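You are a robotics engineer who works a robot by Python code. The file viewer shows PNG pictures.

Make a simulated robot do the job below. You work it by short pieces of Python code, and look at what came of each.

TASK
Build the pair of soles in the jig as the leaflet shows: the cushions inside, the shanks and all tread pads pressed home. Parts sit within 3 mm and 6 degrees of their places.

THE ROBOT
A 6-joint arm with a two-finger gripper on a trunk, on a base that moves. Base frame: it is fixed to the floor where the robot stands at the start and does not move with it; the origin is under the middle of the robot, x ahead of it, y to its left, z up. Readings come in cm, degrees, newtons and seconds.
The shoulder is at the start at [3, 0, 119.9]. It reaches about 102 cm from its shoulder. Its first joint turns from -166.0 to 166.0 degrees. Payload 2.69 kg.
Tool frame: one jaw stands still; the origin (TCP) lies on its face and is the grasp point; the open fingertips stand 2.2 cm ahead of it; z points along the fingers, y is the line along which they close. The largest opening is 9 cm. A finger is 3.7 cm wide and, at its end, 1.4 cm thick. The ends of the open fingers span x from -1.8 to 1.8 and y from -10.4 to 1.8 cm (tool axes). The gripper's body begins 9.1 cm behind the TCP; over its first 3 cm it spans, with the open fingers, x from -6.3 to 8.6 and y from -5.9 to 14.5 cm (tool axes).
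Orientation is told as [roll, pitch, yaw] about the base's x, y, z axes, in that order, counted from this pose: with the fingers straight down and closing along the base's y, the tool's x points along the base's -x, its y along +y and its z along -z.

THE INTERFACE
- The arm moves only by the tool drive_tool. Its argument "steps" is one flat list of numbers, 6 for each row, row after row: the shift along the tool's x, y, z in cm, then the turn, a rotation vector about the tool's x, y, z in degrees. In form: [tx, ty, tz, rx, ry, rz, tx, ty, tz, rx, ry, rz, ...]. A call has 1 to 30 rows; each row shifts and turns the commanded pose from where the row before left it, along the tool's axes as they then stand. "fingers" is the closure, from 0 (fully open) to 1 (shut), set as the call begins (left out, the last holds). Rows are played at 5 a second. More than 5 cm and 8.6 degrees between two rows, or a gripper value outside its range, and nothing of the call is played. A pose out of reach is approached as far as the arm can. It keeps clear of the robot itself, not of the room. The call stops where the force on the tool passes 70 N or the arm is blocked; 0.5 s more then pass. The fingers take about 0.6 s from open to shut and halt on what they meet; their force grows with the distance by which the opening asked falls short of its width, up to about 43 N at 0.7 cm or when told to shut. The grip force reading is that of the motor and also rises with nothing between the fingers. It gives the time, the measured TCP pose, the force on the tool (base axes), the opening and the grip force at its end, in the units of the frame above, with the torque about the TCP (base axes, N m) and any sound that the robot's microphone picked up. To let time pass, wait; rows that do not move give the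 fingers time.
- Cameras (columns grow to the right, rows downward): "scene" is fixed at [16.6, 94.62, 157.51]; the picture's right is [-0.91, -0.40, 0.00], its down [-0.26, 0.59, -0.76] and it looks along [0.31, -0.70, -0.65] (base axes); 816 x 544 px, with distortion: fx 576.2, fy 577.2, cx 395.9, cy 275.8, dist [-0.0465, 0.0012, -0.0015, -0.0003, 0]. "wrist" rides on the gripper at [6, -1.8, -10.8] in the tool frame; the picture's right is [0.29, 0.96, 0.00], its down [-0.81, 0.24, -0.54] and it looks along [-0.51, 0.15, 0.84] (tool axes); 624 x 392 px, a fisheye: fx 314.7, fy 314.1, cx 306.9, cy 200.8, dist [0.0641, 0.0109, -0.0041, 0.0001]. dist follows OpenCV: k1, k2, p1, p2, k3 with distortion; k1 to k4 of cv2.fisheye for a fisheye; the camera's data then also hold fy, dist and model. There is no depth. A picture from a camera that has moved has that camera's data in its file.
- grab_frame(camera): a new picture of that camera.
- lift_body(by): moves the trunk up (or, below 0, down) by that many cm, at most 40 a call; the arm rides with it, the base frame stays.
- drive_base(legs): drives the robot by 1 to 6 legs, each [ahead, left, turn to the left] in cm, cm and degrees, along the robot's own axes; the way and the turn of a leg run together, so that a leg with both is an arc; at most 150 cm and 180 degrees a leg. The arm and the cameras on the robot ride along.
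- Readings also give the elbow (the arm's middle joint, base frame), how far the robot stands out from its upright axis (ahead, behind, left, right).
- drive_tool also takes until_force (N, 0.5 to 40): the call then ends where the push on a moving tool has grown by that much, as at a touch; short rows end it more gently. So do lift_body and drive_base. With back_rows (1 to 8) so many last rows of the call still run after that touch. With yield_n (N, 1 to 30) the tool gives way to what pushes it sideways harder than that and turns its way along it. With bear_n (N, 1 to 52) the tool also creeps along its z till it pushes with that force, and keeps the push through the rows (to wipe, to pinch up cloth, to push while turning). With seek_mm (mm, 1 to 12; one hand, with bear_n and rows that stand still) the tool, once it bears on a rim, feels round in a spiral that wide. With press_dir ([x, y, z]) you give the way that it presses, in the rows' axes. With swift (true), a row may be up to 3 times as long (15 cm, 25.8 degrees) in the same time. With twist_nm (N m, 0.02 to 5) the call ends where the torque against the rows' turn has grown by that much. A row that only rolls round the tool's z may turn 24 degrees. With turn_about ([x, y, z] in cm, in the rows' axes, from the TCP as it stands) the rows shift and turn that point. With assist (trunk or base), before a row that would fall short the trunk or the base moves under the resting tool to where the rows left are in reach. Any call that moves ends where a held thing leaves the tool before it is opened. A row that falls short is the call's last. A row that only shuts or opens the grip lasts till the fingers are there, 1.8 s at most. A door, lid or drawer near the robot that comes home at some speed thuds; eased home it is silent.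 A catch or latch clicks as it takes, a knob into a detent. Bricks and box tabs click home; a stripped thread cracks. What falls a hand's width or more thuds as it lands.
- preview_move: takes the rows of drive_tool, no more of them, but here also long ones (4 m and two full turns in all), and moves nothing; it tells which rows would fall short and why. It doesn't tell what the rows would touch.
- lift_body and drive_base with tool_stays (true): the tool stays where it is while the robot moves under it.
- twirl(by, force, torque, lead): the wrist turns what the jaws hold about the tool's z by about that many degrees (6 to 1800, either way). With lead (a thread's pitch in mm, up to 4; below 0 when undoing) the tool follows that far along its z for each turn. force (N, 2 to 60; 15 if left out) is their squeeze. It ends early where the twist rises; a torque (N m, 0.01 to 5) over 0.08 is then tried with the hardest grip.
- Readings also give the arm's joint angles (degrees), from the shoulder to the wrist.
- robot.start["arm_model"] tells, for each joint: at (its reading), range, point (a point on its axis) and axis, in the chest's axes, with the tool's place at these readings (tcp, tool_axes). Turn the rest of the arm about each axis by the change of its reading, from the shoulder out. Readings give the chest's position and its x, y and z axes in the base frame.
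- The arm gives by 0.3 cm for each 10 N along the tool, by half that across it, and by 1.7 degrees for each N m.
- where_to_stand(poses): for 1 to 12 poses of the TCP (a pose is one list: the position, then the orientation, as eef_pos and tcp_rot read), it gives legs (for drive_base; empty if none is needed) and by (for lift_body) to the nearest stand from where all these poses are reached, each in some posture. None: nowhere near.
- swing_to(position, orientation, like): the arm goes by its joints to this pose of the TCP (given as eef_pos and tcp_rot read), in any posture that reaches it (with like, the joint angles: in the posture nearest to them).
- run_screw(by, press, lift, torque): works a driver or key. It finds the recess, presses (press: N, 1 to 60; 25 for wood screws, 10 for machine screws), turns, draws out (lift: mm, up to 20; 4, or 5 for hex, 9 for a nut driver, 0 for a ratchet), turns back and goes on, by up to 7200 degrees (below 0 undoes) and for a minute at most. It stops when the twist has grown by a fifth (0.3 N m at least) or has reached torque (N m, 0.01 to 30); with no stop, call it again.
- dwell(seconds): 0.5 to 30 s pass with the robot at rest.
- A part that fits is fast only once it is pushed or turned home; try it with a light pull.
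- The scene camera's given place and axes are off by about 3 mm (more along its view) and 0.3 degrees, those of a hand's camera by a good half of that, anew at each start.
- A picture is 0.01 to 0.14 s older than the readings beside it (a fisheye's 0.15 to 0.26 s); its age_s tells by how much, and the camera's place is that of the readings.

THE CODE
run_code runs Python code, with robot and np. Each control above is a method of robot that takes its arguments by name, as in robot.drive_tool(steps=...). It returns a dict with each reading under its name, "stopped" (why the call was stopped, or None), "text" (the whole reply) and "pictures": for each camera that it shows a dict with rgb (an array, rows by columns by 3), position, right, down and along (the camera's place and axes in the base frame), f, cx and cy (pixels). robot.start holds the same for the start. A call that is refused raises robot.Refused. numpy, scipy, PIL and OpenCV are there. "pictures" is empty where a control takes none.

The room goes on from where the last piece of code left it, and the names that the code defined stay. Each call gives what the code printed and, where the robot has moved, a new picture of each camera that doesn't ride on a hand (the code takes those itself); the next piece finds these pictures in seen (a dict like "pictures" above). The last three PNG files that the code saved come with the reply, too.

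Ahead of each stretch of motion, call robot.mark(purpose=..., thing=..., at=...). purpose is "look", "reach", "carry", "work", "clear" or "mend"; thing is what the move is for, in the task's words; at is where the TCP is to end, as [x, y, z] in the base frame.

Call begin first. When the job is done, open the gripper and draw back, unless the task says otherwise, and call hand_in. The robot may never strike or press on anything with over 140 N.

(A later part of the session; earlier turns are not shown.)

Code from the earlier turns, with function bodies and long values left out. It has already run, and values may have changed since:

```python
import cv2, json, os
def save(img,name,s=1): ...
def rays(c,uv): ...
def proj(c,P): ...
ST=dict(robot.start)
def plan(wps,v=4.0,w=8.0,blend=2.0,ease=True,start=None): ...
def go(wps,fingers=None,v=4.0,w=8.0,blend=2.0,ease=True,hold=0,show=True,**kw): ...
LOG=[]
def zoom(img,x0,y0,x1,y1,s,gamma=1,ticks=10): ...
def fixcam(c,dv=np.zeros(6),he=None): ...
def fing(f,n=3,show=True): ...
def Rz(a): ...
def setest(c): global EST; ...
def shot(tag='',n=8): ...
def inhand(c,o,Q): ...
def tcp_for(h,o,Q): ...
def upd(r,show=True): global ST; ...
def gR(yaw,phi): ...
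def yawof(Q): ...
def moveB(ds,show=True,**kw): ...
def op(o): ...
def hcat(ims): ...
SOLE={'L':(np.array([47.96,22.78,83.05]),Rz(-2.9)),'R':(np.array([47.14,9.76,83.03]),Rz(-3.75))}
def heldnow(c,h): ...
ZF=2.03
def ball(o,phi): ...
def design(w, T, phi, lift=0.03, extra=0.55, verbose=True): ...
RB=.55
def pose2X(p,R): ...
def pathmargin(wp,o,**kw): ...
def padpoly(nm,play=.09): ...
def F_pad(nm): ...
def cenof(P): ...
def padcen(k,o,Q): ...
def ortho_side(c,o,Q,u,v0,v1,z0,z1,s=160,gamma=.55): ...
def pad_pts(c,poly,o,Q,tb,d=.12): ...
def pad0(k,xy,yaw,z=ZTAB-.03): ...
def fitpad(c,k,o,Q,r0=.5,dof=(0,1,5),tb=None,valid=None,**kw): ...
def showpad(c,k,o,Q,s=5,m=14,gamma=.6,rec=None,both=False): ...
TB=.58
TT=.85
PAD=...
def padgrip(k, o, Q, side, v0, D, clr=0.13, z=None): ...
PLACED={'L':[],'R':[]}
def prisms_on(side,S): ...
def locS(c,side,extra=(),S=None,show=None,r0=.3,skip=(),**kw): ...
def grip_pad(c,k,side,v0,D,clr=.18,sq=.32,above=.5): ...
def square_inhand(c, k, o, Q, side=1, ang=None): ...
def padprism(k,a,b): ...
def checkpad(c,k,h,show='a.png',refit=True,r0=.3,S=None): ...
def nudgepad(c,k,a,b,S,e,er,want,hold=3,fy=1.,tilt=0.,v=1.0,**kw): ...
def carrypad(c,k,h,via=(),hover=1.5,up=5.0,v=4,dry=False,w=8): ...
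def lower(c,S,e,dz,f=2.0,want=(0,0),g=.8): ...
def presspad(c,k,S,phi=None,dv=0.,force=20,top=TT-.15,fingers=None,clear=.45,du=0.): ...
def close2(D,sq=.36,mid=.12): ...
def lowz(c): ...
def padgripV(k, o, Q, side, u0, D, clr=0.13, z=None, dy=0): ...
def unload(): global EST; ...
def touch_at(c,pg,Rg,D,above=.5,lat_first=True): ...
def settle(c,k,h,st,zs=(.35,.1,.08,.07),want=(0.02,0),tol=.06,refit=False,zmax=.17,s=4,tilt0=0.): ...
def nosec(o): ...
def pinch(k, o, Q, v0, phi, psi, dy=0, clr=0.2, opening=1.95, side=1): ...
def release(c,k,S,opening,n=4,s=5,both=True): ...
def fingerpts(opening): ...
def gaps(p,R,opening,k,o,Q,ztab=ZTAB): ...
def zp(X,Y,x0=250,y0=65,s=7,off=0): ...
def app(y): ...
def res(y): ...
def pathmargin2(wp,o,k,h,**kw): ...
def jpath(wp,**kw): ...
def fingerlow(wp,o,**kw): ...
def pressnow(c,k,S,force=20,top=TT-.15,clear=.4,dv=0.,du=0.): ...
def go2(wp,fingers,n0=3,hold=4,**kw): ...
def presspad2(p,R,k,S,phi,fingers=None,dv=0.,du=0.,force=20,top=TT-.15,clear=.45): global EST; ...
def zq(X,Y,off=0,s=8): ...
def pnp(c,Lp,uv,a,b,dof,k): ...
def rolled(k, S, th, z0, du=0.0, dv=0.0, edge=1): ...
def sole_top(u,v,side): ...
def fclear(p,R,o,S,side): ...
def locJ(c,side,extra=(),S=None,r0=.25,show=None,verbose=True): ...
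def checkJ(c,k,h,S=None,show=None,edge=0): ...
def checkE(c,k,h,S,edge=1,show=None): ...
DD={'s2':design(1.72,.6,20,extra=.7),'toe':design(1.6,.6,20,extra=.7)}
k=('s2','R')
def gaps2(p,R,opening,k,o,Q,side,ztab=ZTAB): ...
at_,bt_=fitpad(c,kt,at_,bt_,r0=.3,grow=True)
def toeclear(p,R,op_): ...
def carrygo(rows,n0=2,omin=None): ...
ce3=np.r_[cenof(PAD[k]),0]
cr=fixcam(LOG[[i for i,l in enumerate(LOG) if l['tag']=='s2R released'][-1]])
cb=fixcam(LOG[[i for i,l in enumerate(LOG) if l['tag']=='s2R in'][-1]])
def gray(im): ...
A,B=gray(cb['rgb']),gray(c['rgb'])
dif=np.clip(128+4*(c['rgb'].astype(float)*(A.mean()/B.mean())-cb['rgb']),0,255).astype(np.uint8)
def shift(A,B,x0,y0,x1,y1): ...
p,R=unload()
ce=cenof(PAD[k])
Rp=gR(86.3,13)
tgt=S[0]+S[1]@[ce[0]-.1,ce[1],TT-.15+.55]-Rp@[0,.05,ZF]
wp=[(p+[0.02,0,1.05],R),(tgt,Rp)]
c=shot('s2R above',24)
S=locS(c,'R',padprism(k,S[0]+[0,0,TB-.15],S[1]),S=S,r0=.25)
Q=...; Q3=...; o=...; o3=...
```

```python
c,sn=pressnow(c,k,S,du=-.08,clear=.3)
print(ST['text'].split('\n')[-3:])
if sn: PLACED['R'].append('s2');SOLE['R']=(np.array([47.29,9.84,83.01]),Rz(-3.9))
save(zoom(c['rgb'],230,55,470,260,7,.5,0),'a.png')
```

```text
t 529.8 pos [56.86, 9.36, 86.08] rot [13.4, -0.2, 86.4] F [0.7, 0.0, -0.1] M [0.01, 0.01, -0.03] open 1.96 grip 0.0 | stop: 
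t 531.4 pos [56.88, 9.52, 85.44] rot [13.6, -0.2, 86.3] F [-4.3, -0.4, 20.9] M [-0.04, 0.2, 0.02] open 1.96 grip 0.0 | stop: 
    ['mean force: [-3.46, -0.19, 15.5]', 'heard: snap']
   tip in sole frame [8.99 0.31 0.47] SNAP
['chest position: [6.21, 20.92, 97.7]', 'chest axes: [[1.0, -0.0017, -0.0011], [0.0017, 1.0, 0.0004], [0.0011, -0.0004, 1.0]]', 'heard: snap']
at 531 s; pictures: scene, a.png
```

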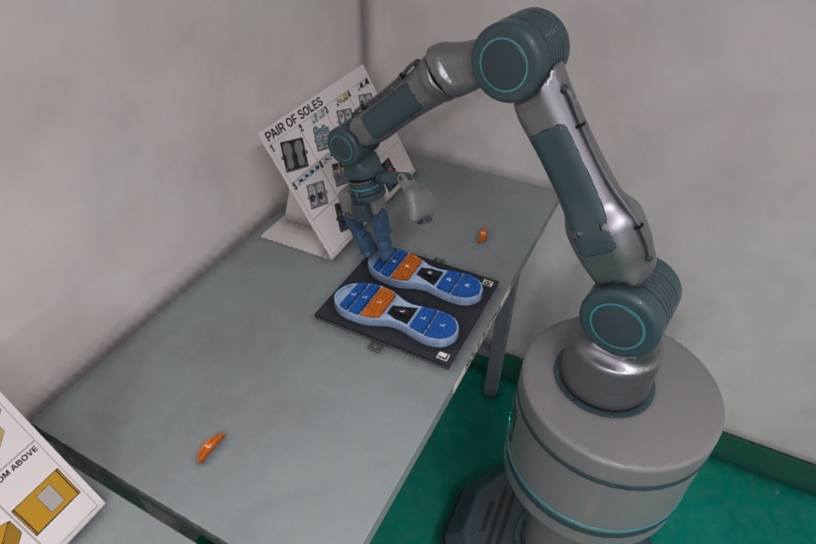

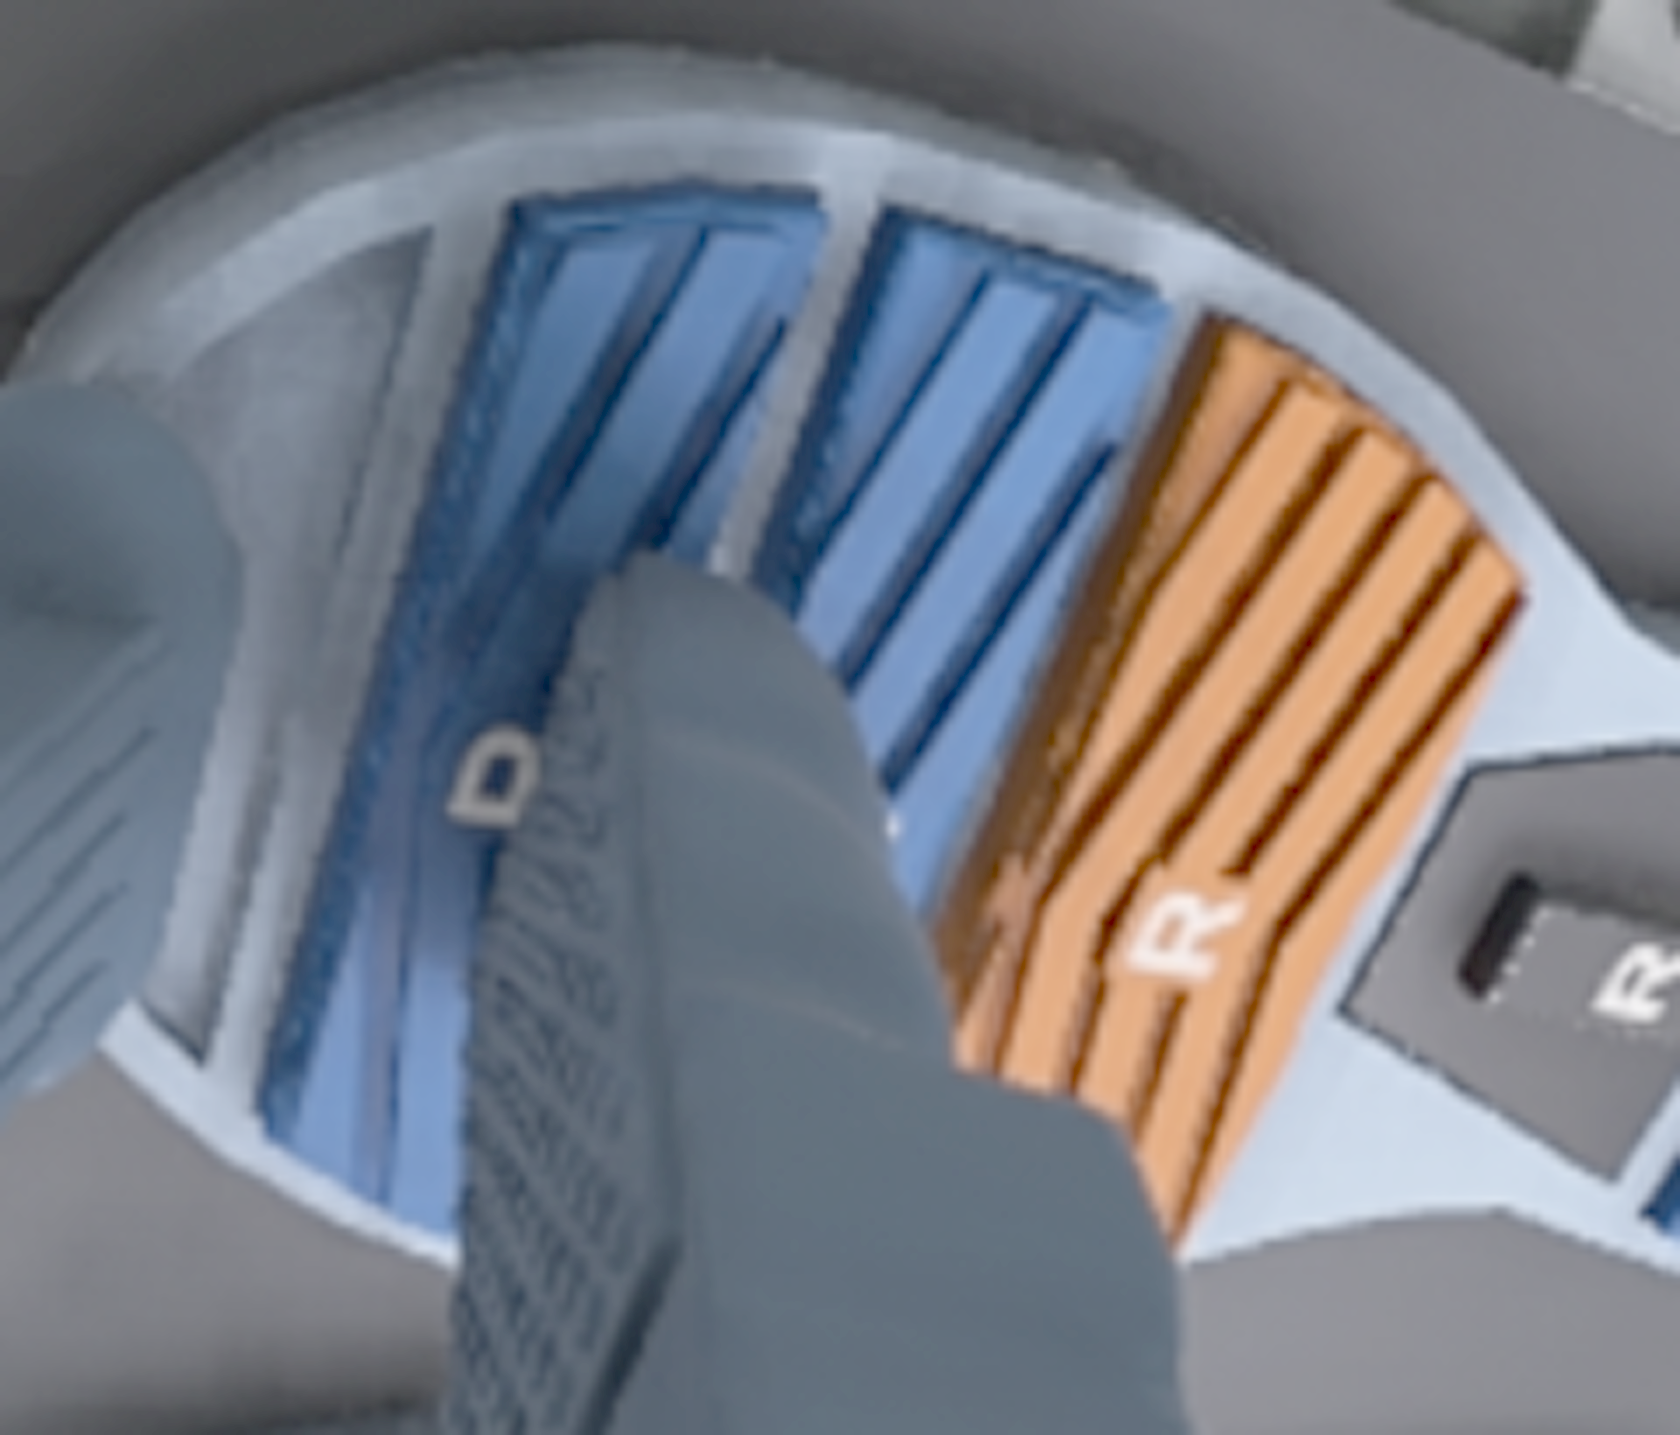

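```python
c=shot('s2R pressed c',24);Sn=locS(c,'R',(),S=S,r0=.2)
cb=fixcam(LOG[[i for i,l in enumerate(LOG) if l['tag']=='s2R pressed b'][-1]])
Sb=locS(cb,'R',(),S=SOLE['R'],r0=.25)
def rect(c,S,z,u0,u1,v0,v1,s=30):
    us=u1-(np.arange(int((u1-u0)*s))+.5)/s;vs=v1-(np.arange(int((v1-v0)*s))+.5)/s
    U,V=np.meshgrid(us,vs,indexing='ij');P=S[0]+np.stack([U,V,np.full_like(U,z)],-1).reshape(-1,3)@S[1].T
    uv=proj(c,P).reshape(U.shape+(2,)).astype(np.float32);return cv2.remap(c['rgb'],uv[...,0],uv[...,1],cv2.INTER_CUBIC)
IA,IB=rect(cb,Sb,.5,-13,13.5,-6,6),rect(c,Sn,.5,-13,13.5,-6,6)
save(hcat([IA,IB]),'a.png',2)
A,B=gray(IA),gray(IB)
def box(u0,u1,v0,v1,s=30): return int((6-v1)*s),int((13.5-u1)*s),int((6-v0)*s),int((13.5-u0)*s)
for nm,bx in dict(s1=box(5.9,7.5,-3.7,-1.6),ball=box(2,5,-3.3,1),shank=box(-2.5,0,-1,1.2),hf=box(-6.8,-4.3,-2.4,2.5),heel=box(-11,-7.8,-2,2),s2=box(8.4,9.9,-3.5,-1.6),toerec=box(10.2,11.6,-3.4,-1.8)).items():
    r_=shift(A,B,*bx);print(nm,None if r_ is None else ('du %.3f dv %.3f'%(-r_[0][1]/30,-r_[0][0]/30),r_[1]))
```

```text
fit [47.257  9.891 82.993] [-0.154  0.03  -3.926] n 79 / 295 med 0.012 grow -0.0
fit [47.188  9.885 83.072] [ 0.037  0.02  -3.826] n 68 / 295 med 0.021 grow 0.0
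s1 ('du 0.001 dv -0.020', 0.988)
ball ('du -0.000 dv -0.022', 0.988)
shank ('du 0.004 dv -0.007', 0.985)
hf ('du 0.018 dv -0.027', 0.98)
heel ('du 0.024 dv -0.020', 0.975)
s2 ('du -0.093 dv 0.027', 0.97)
toerec ('du 0.111 dv 0.121', 0.812)
at 531 s; pictures: a.png
```

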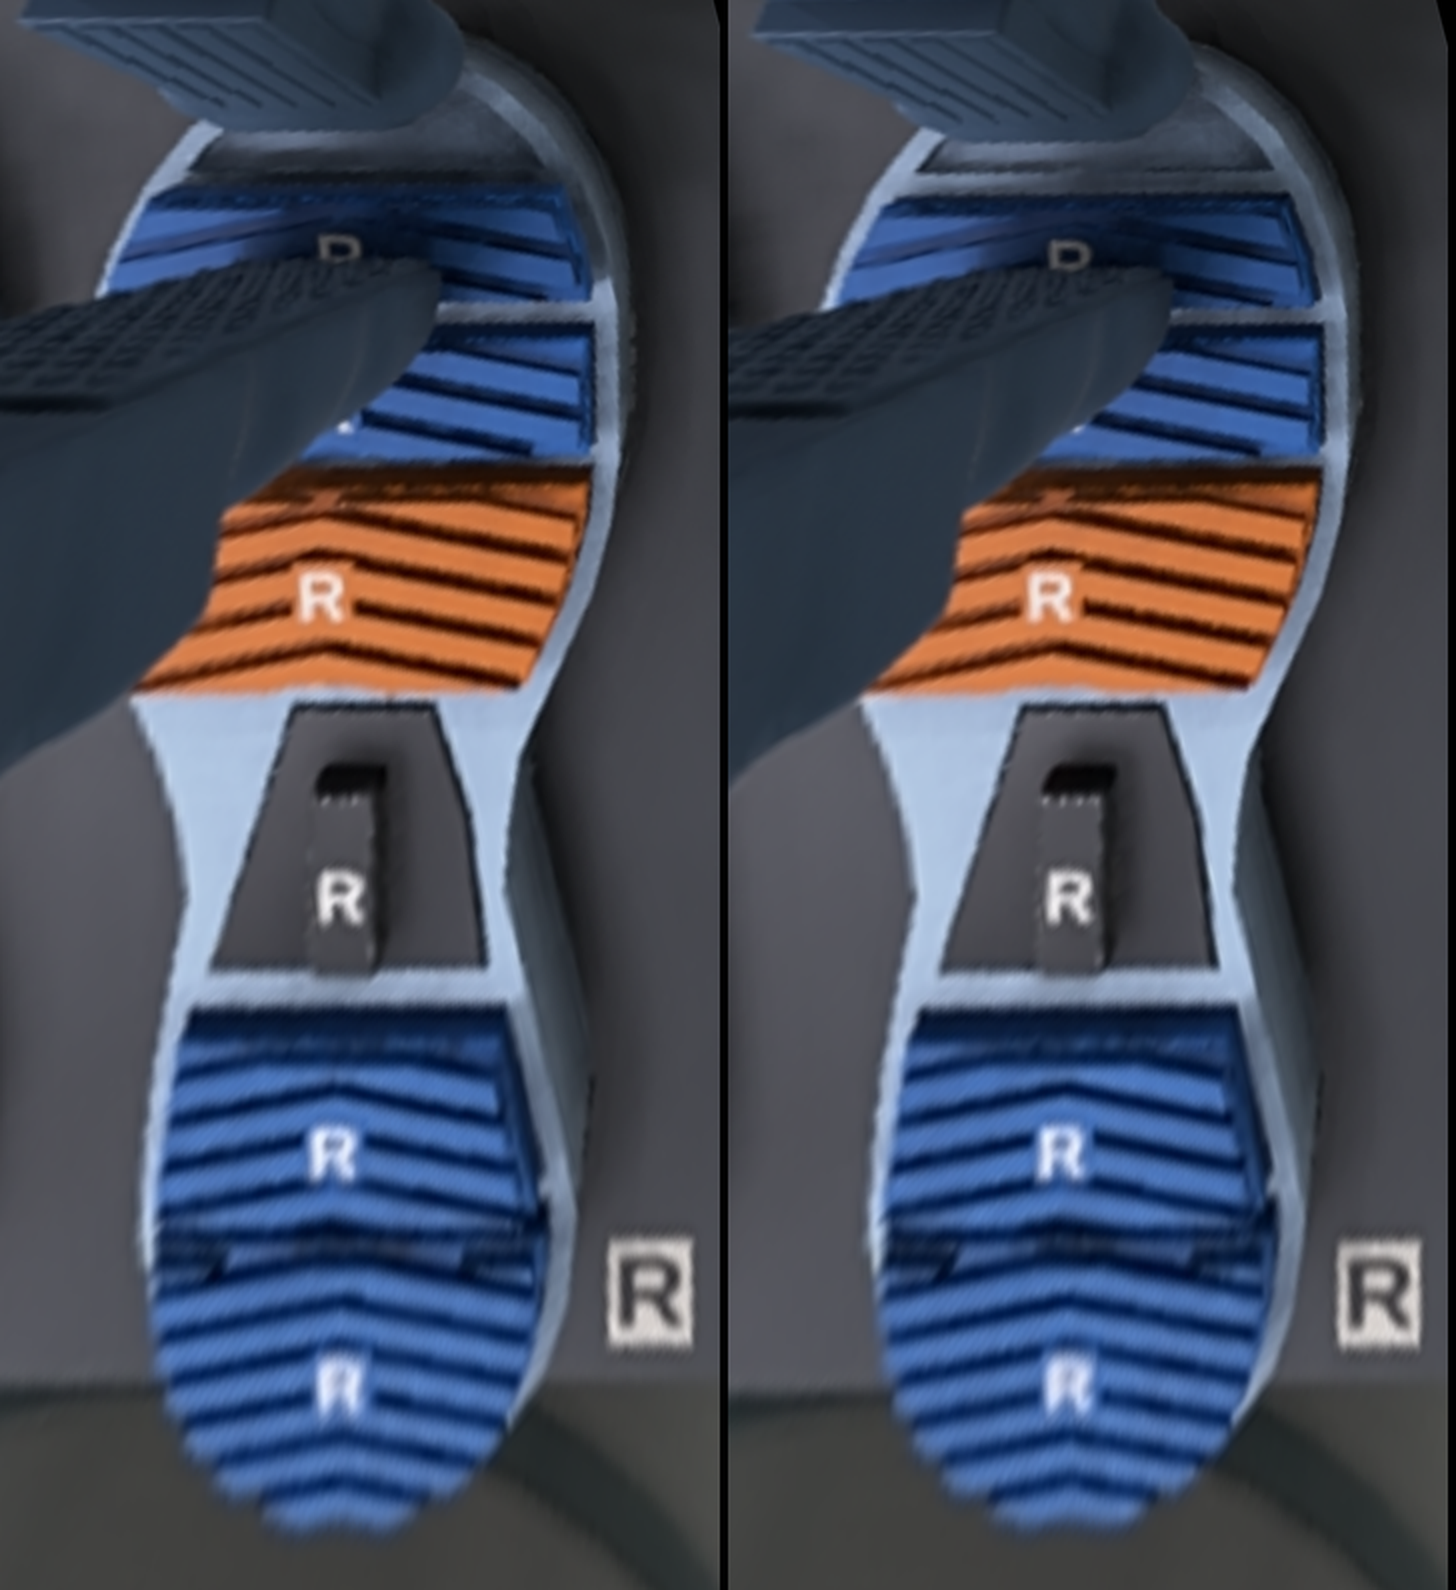

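```python
k1=('s1','R');S=Sn;p,R=unload();p=c['p'];EST=(p-[0,0,.03*ST['wrist_force'][2]],c['R'],ST)
Rp=gR(86.3,7);ce=cenof(PAD[k1]);tgt=S[0]+S[1]@[ce[0],ce[1],.52+.4]-Rp@[0,.05,ZF]
robot.mark(purpose='mend',thing='R first strip tread pad',at=[float(x) for x in (tgt-[0,0,.45]).round(1)])
r=go([(p+[0,0,.5],c['R']),(tgt+[0,0,.1],Rp),(tgt,Rp)],v=1.0,w=5,blend=.2)
r=upd(robot.drive_tool(steps=[0.]*(6*7),bear_n=20,press_dir=[float(x) for x in Rp.T@[0,0,-1]]))
c=shot('s1R repressed');print('tip',(S[1].T@(c['p']+c['R']@[0,0,ZF]-S[0])).round(2))
```

```text
t 533.1 pos [54.49, 9.88, 85.73] rot [6.6, 0.3, 86.3] F [0.2, -0.6, 0.8] M [-0.02, 0.0, 0.01] open 1.96 grip 0.1 | stop: 
t 534.7 pos [54.43, 9.77, 85.5] rot [6.7, 0.2, 86.3] F [-5.5, -0.1, 19.6] M [0.04, 0.2, 0.03] open 1.96 grip 0.0 | stop: 
    ['mean force: [-3.45, -0.96, 16.87]', 'heard: snap']
tip [6.86 0.41 0.5 ]
at 535 s; pictures: scene
```

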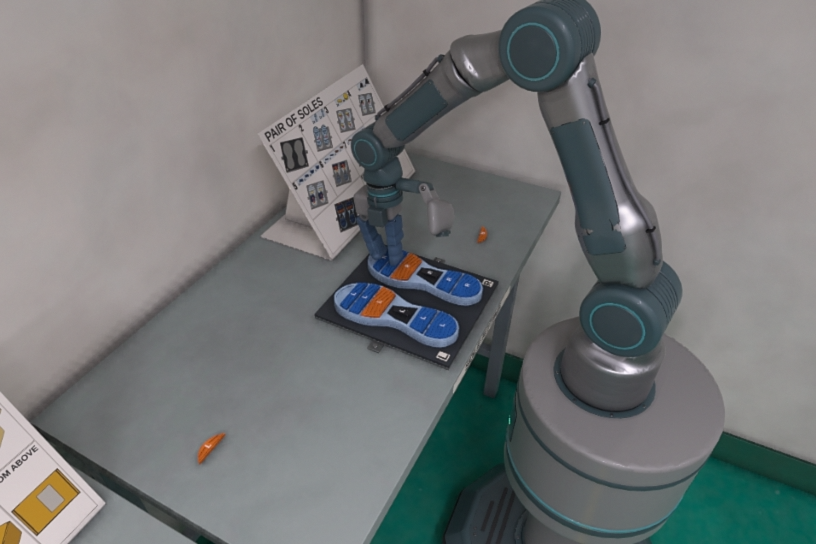

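```python
_upd0=upd;HEARD=[]
def upd(r,show=True):
    hd=[l for l in r['text'].split('\n') if l.startswith('heard')]
    if hd:
        HEARD.append((r['t'],hd))
        if not show: print('   ',hd)
    return _upd0(r,show)
k=('toe','L');o,Q=at_,bt_
D=DD['toe']=design(1.6,.6,23.5,extra=.7);pg,Rg,yw=padgrip(k,o,Q,-1,-.1,D,clr=.15)
p,R=unload()
wp=[(p+[0,0,3.5],R),([57,28,90],gR(86.3,13)),(pg+[-.5,-5,5.5],gR(yw,22)),(pg+[0,0,2.2],Rg)]
print(pathmargin(wp,2.14,v=4,blend=1.5));t_=robot.preview_move(steps=[float(x) for x in plan(wp+[(pg,Rg)],v=4,blend=1.5).ravel()])['text'];print(t_)
if 'every row' in t_:
    robot.mark(purpose='reach',thing='L toe tread pad',at=[float(x) for x in pg.round(1)])
    r=go2(wp,op(2.27),n0=2,v=4,blend=1.5)
    c=shot('toeL hover',16);o,Q=fitpad(c,k,o,Q,r0=.6,grow=True);o,Q=fitpad(c,k,o,Q,r0=.25,grow=True)
    save(showpad(c,k,o,Q,both=True,s=6,m=25),'a.png')
```

```text
{'w': 1.6, 'T': 0.6, 'phi': 23.5, 'o': 1.5, 'pre': 2.2, 'H': 1.89, 'Hpre': 2.48, 'hf': 0.56, 'tip': 0.03, 'ballb': -0.14}
[9.  9.  9.  9.  9.  9.  9.  9.  9.  9.  9.  7.6 5.8 4.1 3.  2.5]
every row is in reach
t 540.0 pos [62.79, 60.17, 84.86] rot [23.2, 0.0, 86.4] F [-0.7, -0.6, 0.5] M [0.0, 0.06, -0.01] open 2.23 grip 0.1 | stop: 
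    ['mean force: [0.11, 0.16, -0.14]']
fit [62.936 60.178 80.7  ] [ 0.    0.   -2.95] n 84 / 112 med 0.01 grow 0.011
fit [62.936 60.178 80.7  ] [ 0.    0.   -2.95] n 84 / 112 med 0.01 grow 0.011
at 540 s; pictures: scene, a.png
```

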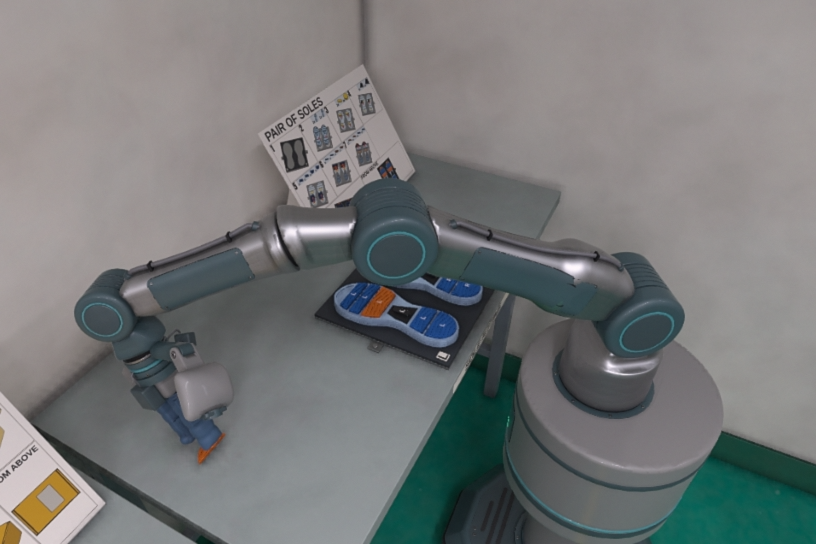

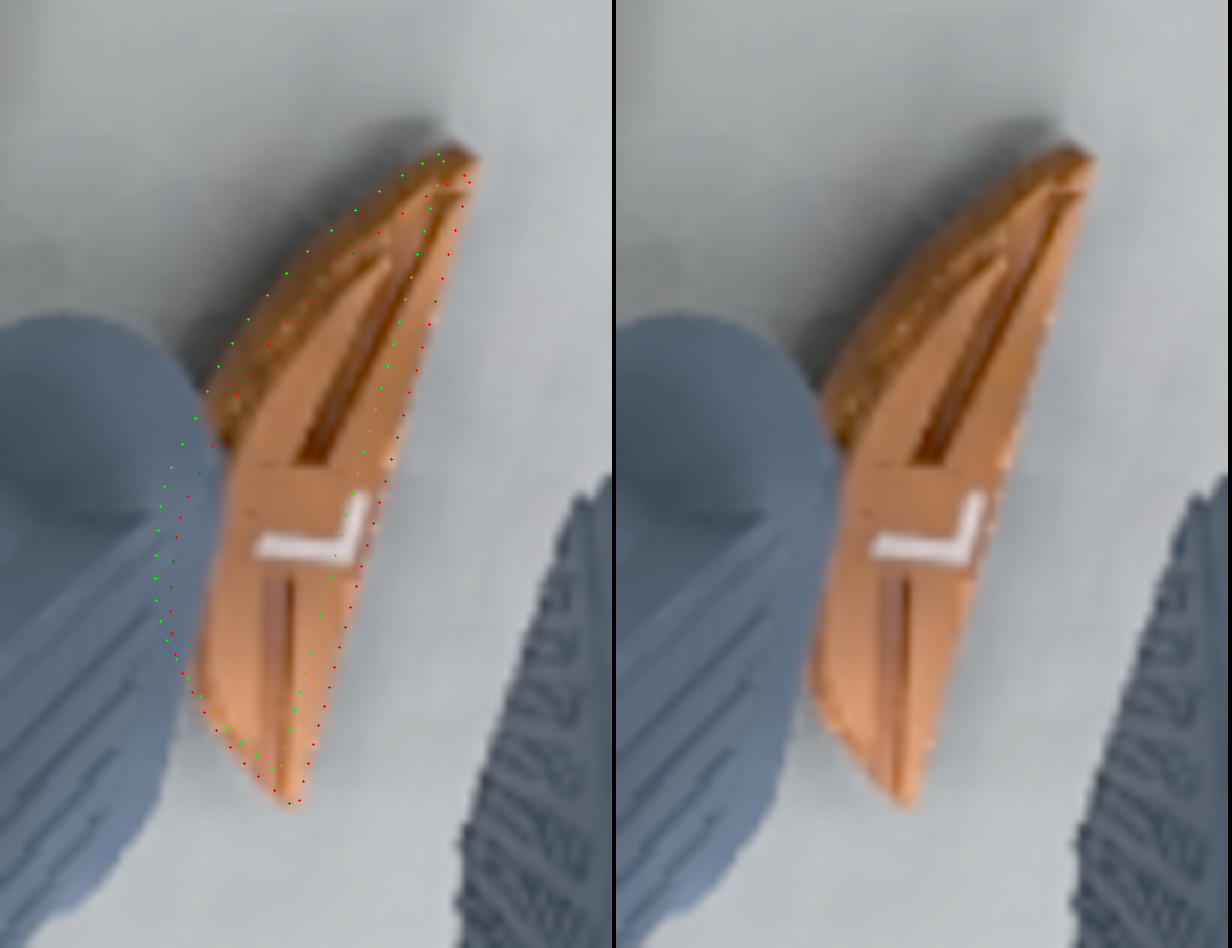

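```python
def mkD(o_,pre,phi,hf):
    return dict(phi=phi,o=o_,pre=pre,H=ball(o_,phi)[1]+RB+.03,Hpre=ball(pre,phi)[1]+RB,hf=hf)
D=DD['toe']=mkD(1.43,ST['opening'],23.5,.61);print(D,'tip',D['H']-ZF*np.cos(np.radians(23.5)))
pg,Rg,yw=padgrip(k,o,Q,-1,-.1,D,clr=.15);print(gaps2(pg,Rg,ST['opening'],k,o,Q,-1),gaps2(pg-[0,0,D['Hpre']-D['H']],Rg,1.43,k,o,Q,-1))
zt=touch_at(c,pg,Rg,D)
c=shot('toeL down',16);o,Q=fitpad(c,k,o,Q,r0=.3,grow=True);g=gaps2(c['p'],c['R'],ST['opening'],k,o,Q,-1);print(g)
save(showpad(c,k,o,Q,both=True,s=6,m=30),'a.png')
```

```text
{'phi': 23.5, 'o': 1.43, 'pre': 2.23, 'H': np.float64(2.0174588582220414), 'Hpre': np.float64(2.494810850952484), 'hf': 0.61} tip 0.15582690722023984
[ 0.41 -0.66  0.63  0.46 -0.1  -0.07] [ 0.18  0.76  0.16 -0.18 -1.2  -0.04]
t 542.2 pos [62.8, 60.09, 82.67] rot [23.3, 0.1, 87.0] F [0.3, 0.7, -0.2] M [0.01, -0.02, 0.03] open 2.23 grip 0.1 | stop: stopped in row 8: the force on the tool changed by as much as was aske
   touch at 80.18
fit [62.965 60.253 80.7  ] [ 0.     0.    -3.086] n 109 / 112 med 0.014 grow -0.007
[ 0.42 -1.81  0.68  0.51  0.87 -0.01]
at 542 s; pictures: scene, a.png
```

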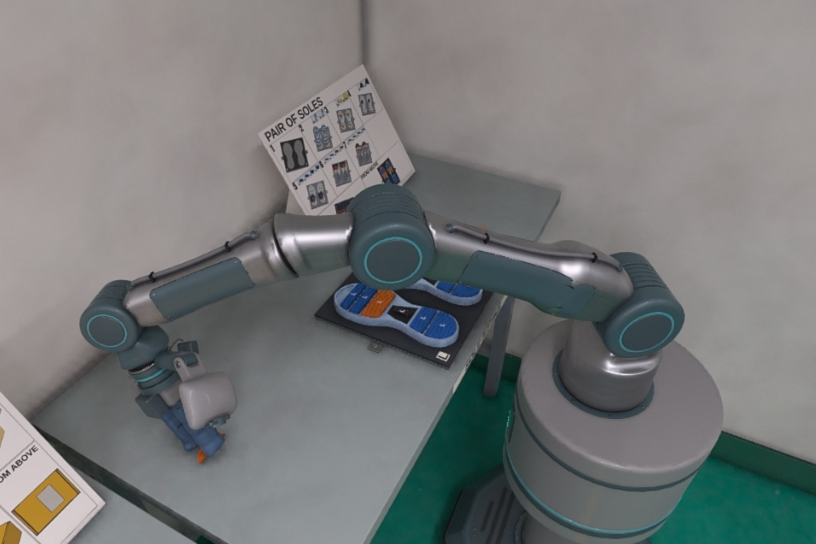

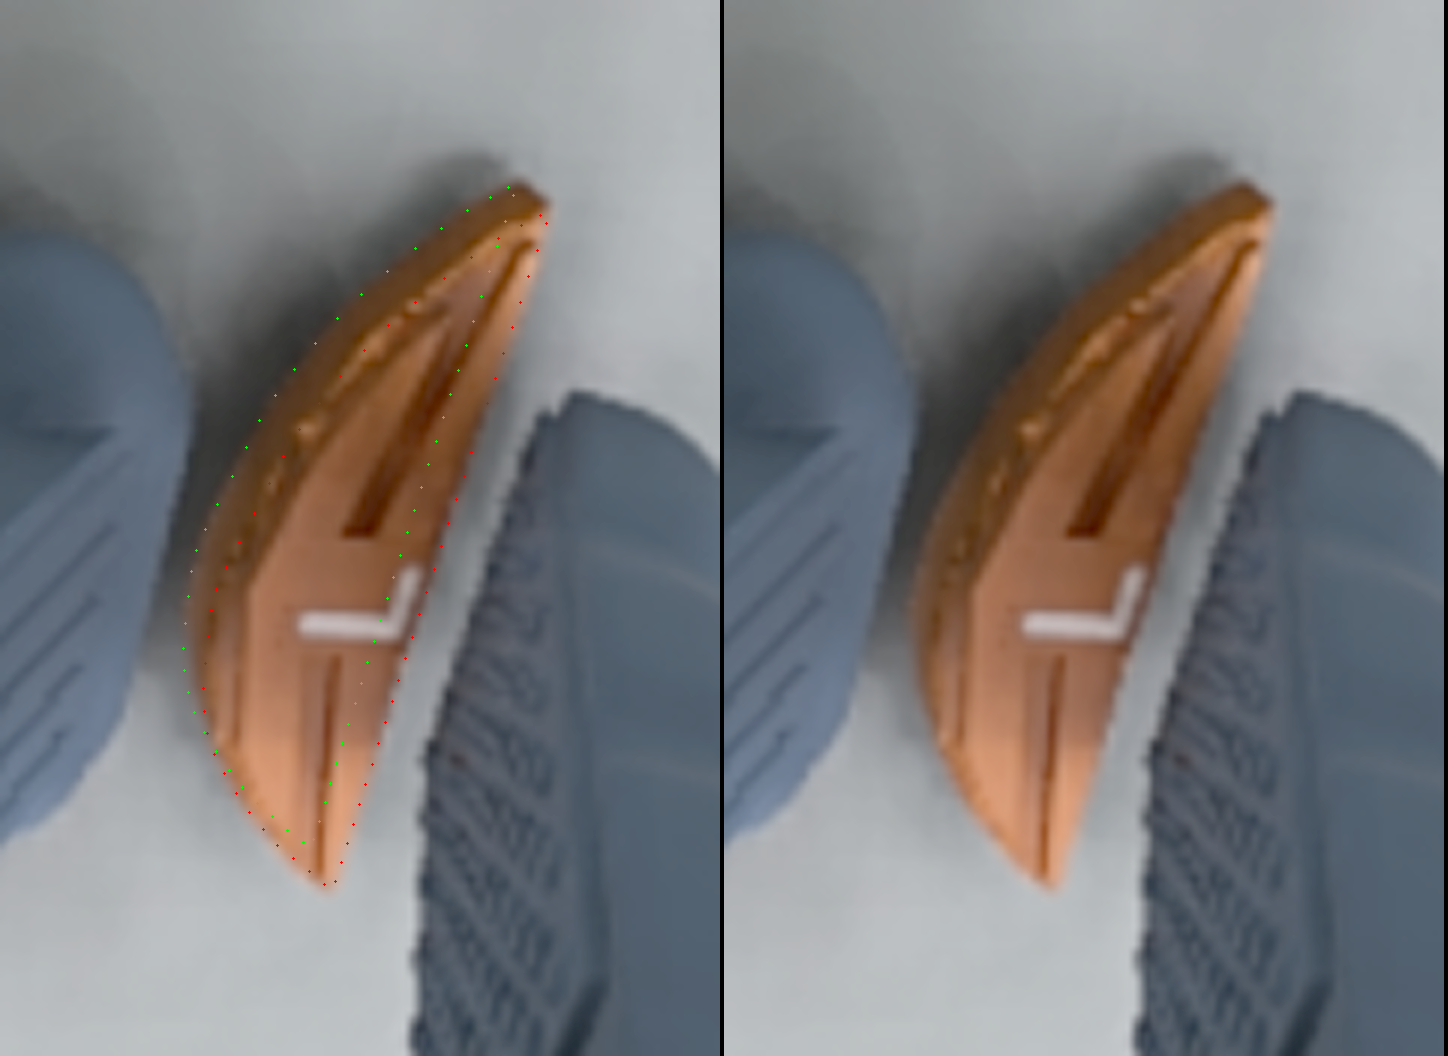

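```python
setest(c);s=D['Hpre']-D['H']
moveB([(0.03,0,-.28),(0.03,0,-s+.28-.05),(0,0,0),(0,0,0)],fingers=op(1.56))
r=fing(op(1.43-.34),3)
c=shot('toeL grip',16);print(lowz(c),pose2X(c['p'],c['R']))
o1,Q1=fitpad(c,k,o+Q@[-.15,0,0],Q,r0=.25,grow=True);o2,Q2=square_inhand(c,k,o1,Q1,-1);print(gaps2(c['p'],c['R'],ST['opening'],k,o2,Q2,-1))
save(showpad(c,k,o2,Q2,both=True,s=6,m=30),'a.png')
```

```text
t 543.1 pos [63.0, 60.1, 82.34] rot [23.4, 0.0, 86.9] F [0.5, 1.7, 3.1] M [0.01, -0.11, 0.0] open 1.52 grip 0.0 | stop: 
    ['mean force: [1.03, 1.09, 3.88]']
t 544.1 pos [62.99, 60.08, 82.3] rot [23.5, 0.1, 87.0] F [1.3, -0.1, 5.0] M [0.02, 0.07, 0.04] open 1.35 grip 15.2 | stop: 
    ['mean force: [0.9, 0.63, 4.06]']
80.43042575859376 [62.934 60.074 82.363 86.986 23.492 -0.028]
fit [62.875 60.496 80.7  ] [0.    0.    1.455] n 34 / 112 med 0.012 grow 0.095
fit [62.871 60.479 80.7  ] [ 0.     0.    -3.014] n 37 / 112 med 0.021 grow -0.0
[-0.04 -2.04  0.35  0.15  0.65  0.21]
at 544 s; pictures: scene, a.png
```

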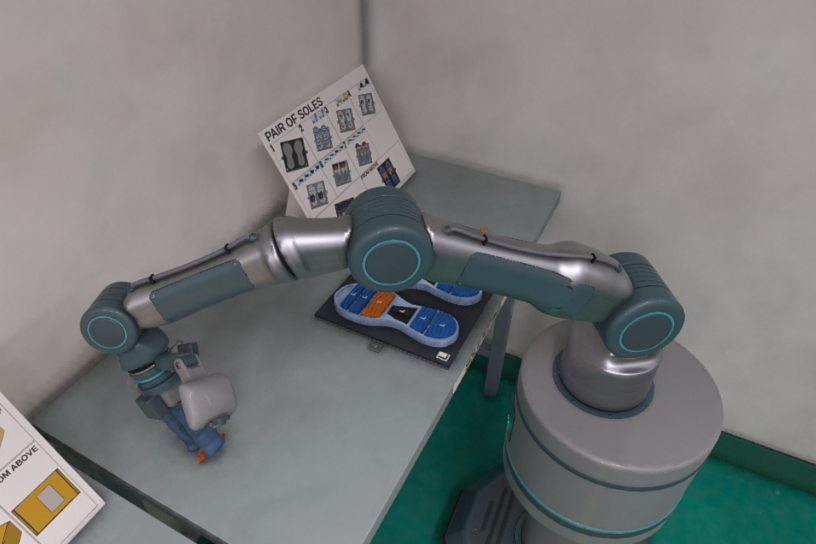

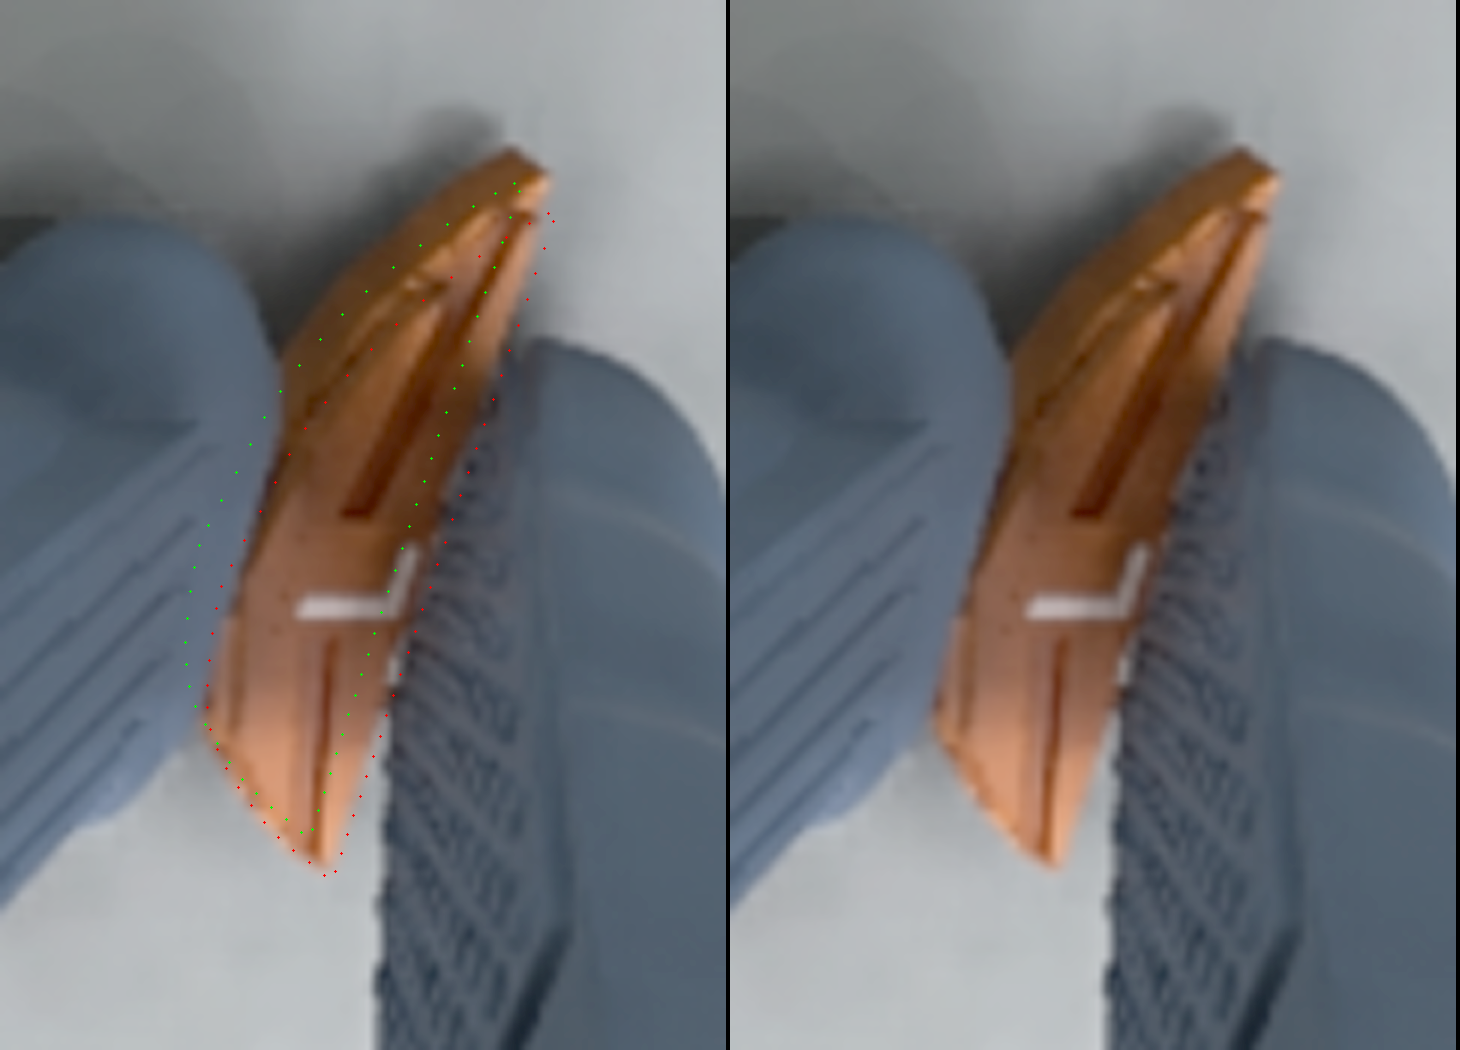

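```python
o1,Q1=fitpad(c,k,o,Q,r0=.3,grow=True);o2,Q2=square_inhand(c,k,o1,Q1,-1);print(gaps2(c['p'],c['R'],ST['opening'],k,o2,Q2,-1))
h=inhand(c,o2,Q2);cg=c;p0,R0_=unload();S=SOLE['L']
pT,RT=tcp_for(h,S[0]+[0,0,TB+1.6],S[1])
robot.mark(purpose='carry',thing='L toe tread pad',at=[float(x) for x in (pT-[0,0,1.6]).round(1)])
r=go([(p0+[0,0,1.3],R0_)],v=.8,ease=False,hold=2)
c=shot('toeL lifted',16);a,b=heldnow(c,h)
save(hcat([showpad(cg,k,o2,Q2,s=6,m=25),showpad(c,k,a,b,both=True,s=6,m=25)]),'a.png')
```

```text
fit [62.871 60.501 80.7  ] [0.    0.    1.558] n 34 / 112 med 0.012 grow 0.098
fit [62.871 60.479 80.7  ] [ 0.     0.    -3.014] n 37 / 112 med 0.021 grow -0.0
[-0.04 -2.04  0.35  0.15  0.65  0.21]
t 545.0 pos [63.01, 60.08, 83.4] rot [23.7, 0.0, 87.0] F [0.0, -0.4, 0.1] M [0.03, -0.02, -0.03] open 1.35 grip 15.3 | stop: 
    ['mean force: [0.08, 0.04, -0.03]']
at 545 s; pictures: scene
```

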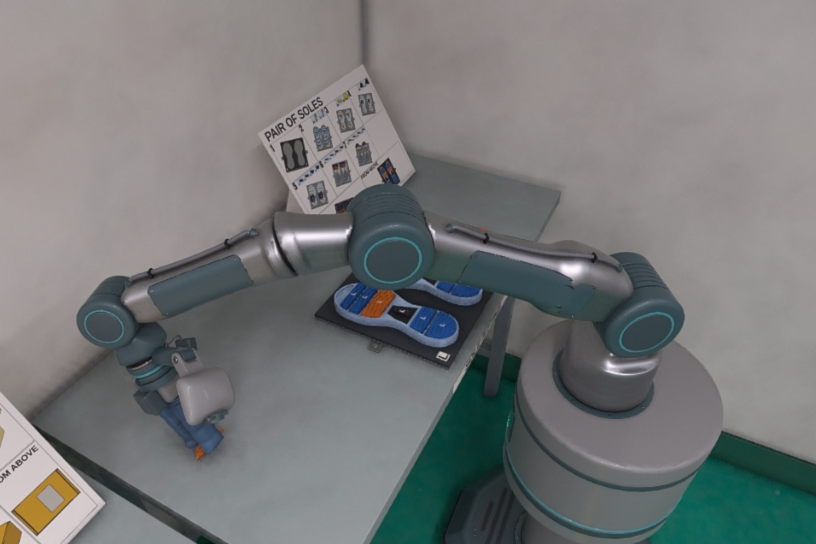

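```python
cd=fixcam(LOG[[i for i,l in enumerate(LOG) if l['tag']=='toeL down'][-1]]);od,Qd=fitpad(cd,k,o,Q,r0=.25,grow=True)
X0_,Y0_=250,92
save(hcat([zoom(x['rgb'],X0_,Y0_,X0_+80,Y0_+138,8,.6,0) for x in (cd,cg,c)]),'a.png')
```

```text
fit [62.964 60.253 80.7  ] [ 0.     0.    -3.086] n 109 / 112 med 0.014 grow -0.007
at 545 s; pictures: a.png
```

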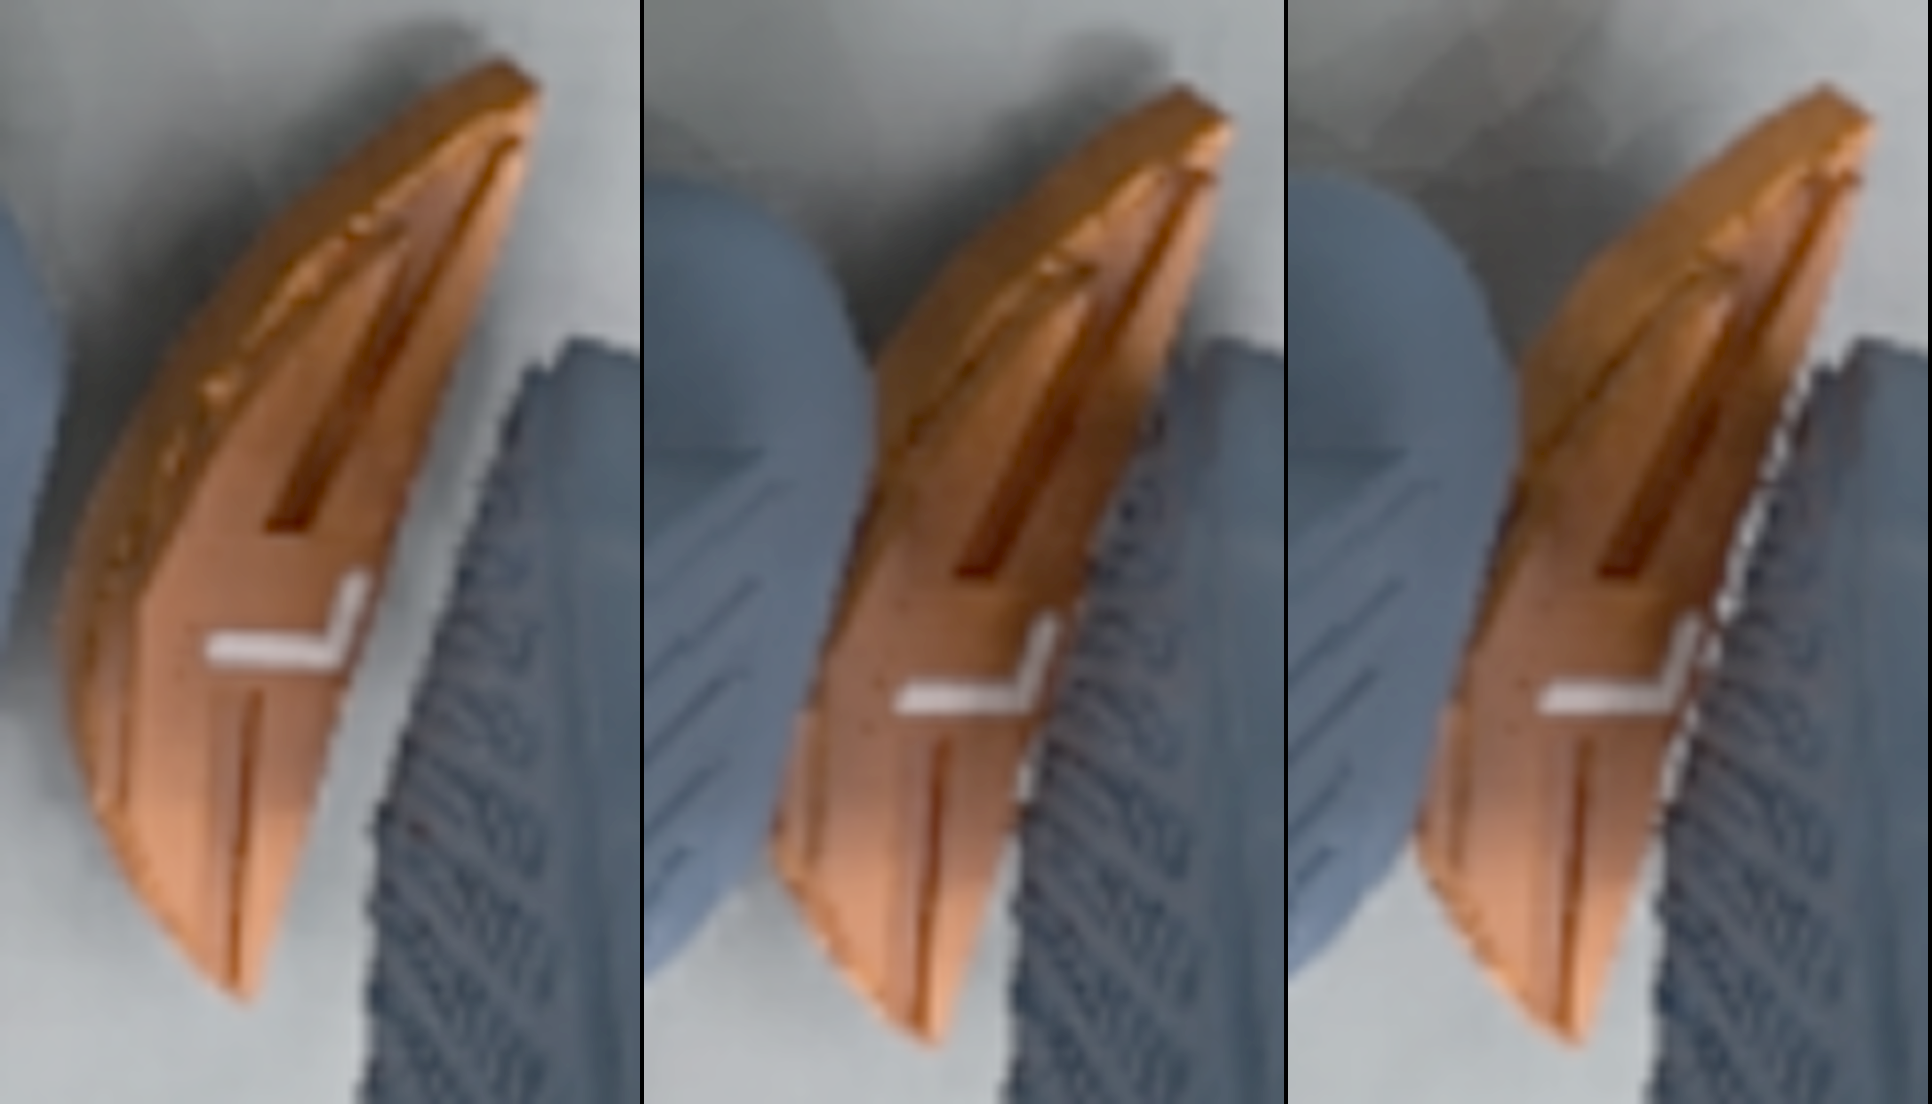

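```python
A_=[zq(*q) for q in [(503,57),(543,92),(247,1005),(207,648),(335,655),(360,573),(265,528),(305,530),(405,240),(143,603),(255,692),(520,143)]]
B_=[zq(*q,off=1288) for q in [(1828,84),(1877,122),(1578,1050),(1540,700),(1668,700),(1692,620),(1598,577),(1637,577),(1737,290),(1472,660),(1585,738),(1857,178)]]
hz=np.array([-TB,0,0,.24,.24,.24,.24,.24,.24,.24,.24,.12])
dr=rays(cd,np.array(A_));t=(od[2]+hz-cd['position'][2])/dr[:,2];W=cd['position']+dr*t[:,None];Lp3=(W-od)@Qd;print(Lp3.round(2))
a0=od+(c['p']-cg['p'])
a,b=pnp(c,Lp3,B_,a0,Qd,range(6),k);a_,b_=pnp(c,Lp3,B_,a0,Qd,(0,1,4,5),k)
for aa,bb in ((a,b),(a_,b_)):
    hh=inhand(c,aa,bb);og,Qg=heldnow(cg,hh);print('heel bottom edge z at grip',(og+Qg@[10.57,0,-TB])[2].round(2),'apex',(og+Qg@[12.25,0,-TB])[2].round(2))
save(showpad(c,k,a,b,both=True,s=7,m=20),'a.png')
```

```text
[[10.55 -3.16 -0.58]
 [10.57 -3.17  0.  ]
 [10.6   2.88  0.  ]
 [11.65  0.17  0.24]
 [10.87  0.17  0.24]
 [10.87 -0.37  0.24]
 [11.51 -0.6   0.24]
 [11.28 -0.6   0.24]
 [11.21 -2.32  0.24]
 [12.09 -0.09  0.24]
 [11.29  0.44  0.24]
 [10.68 -2.91  0.12]]
[ 0.11 -0.02  0.2  -0.88 -1.82  1.26] max 0.9 rms 0.28
[-0.    0.08 -1.61  0.74] max 1.1 rms 0.5
heel bottom edge z at grip 80.3 apex 80.35
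heel bottom edge z at grip 80.1 apex 80.15
at 545 s; pictures: a.png
```

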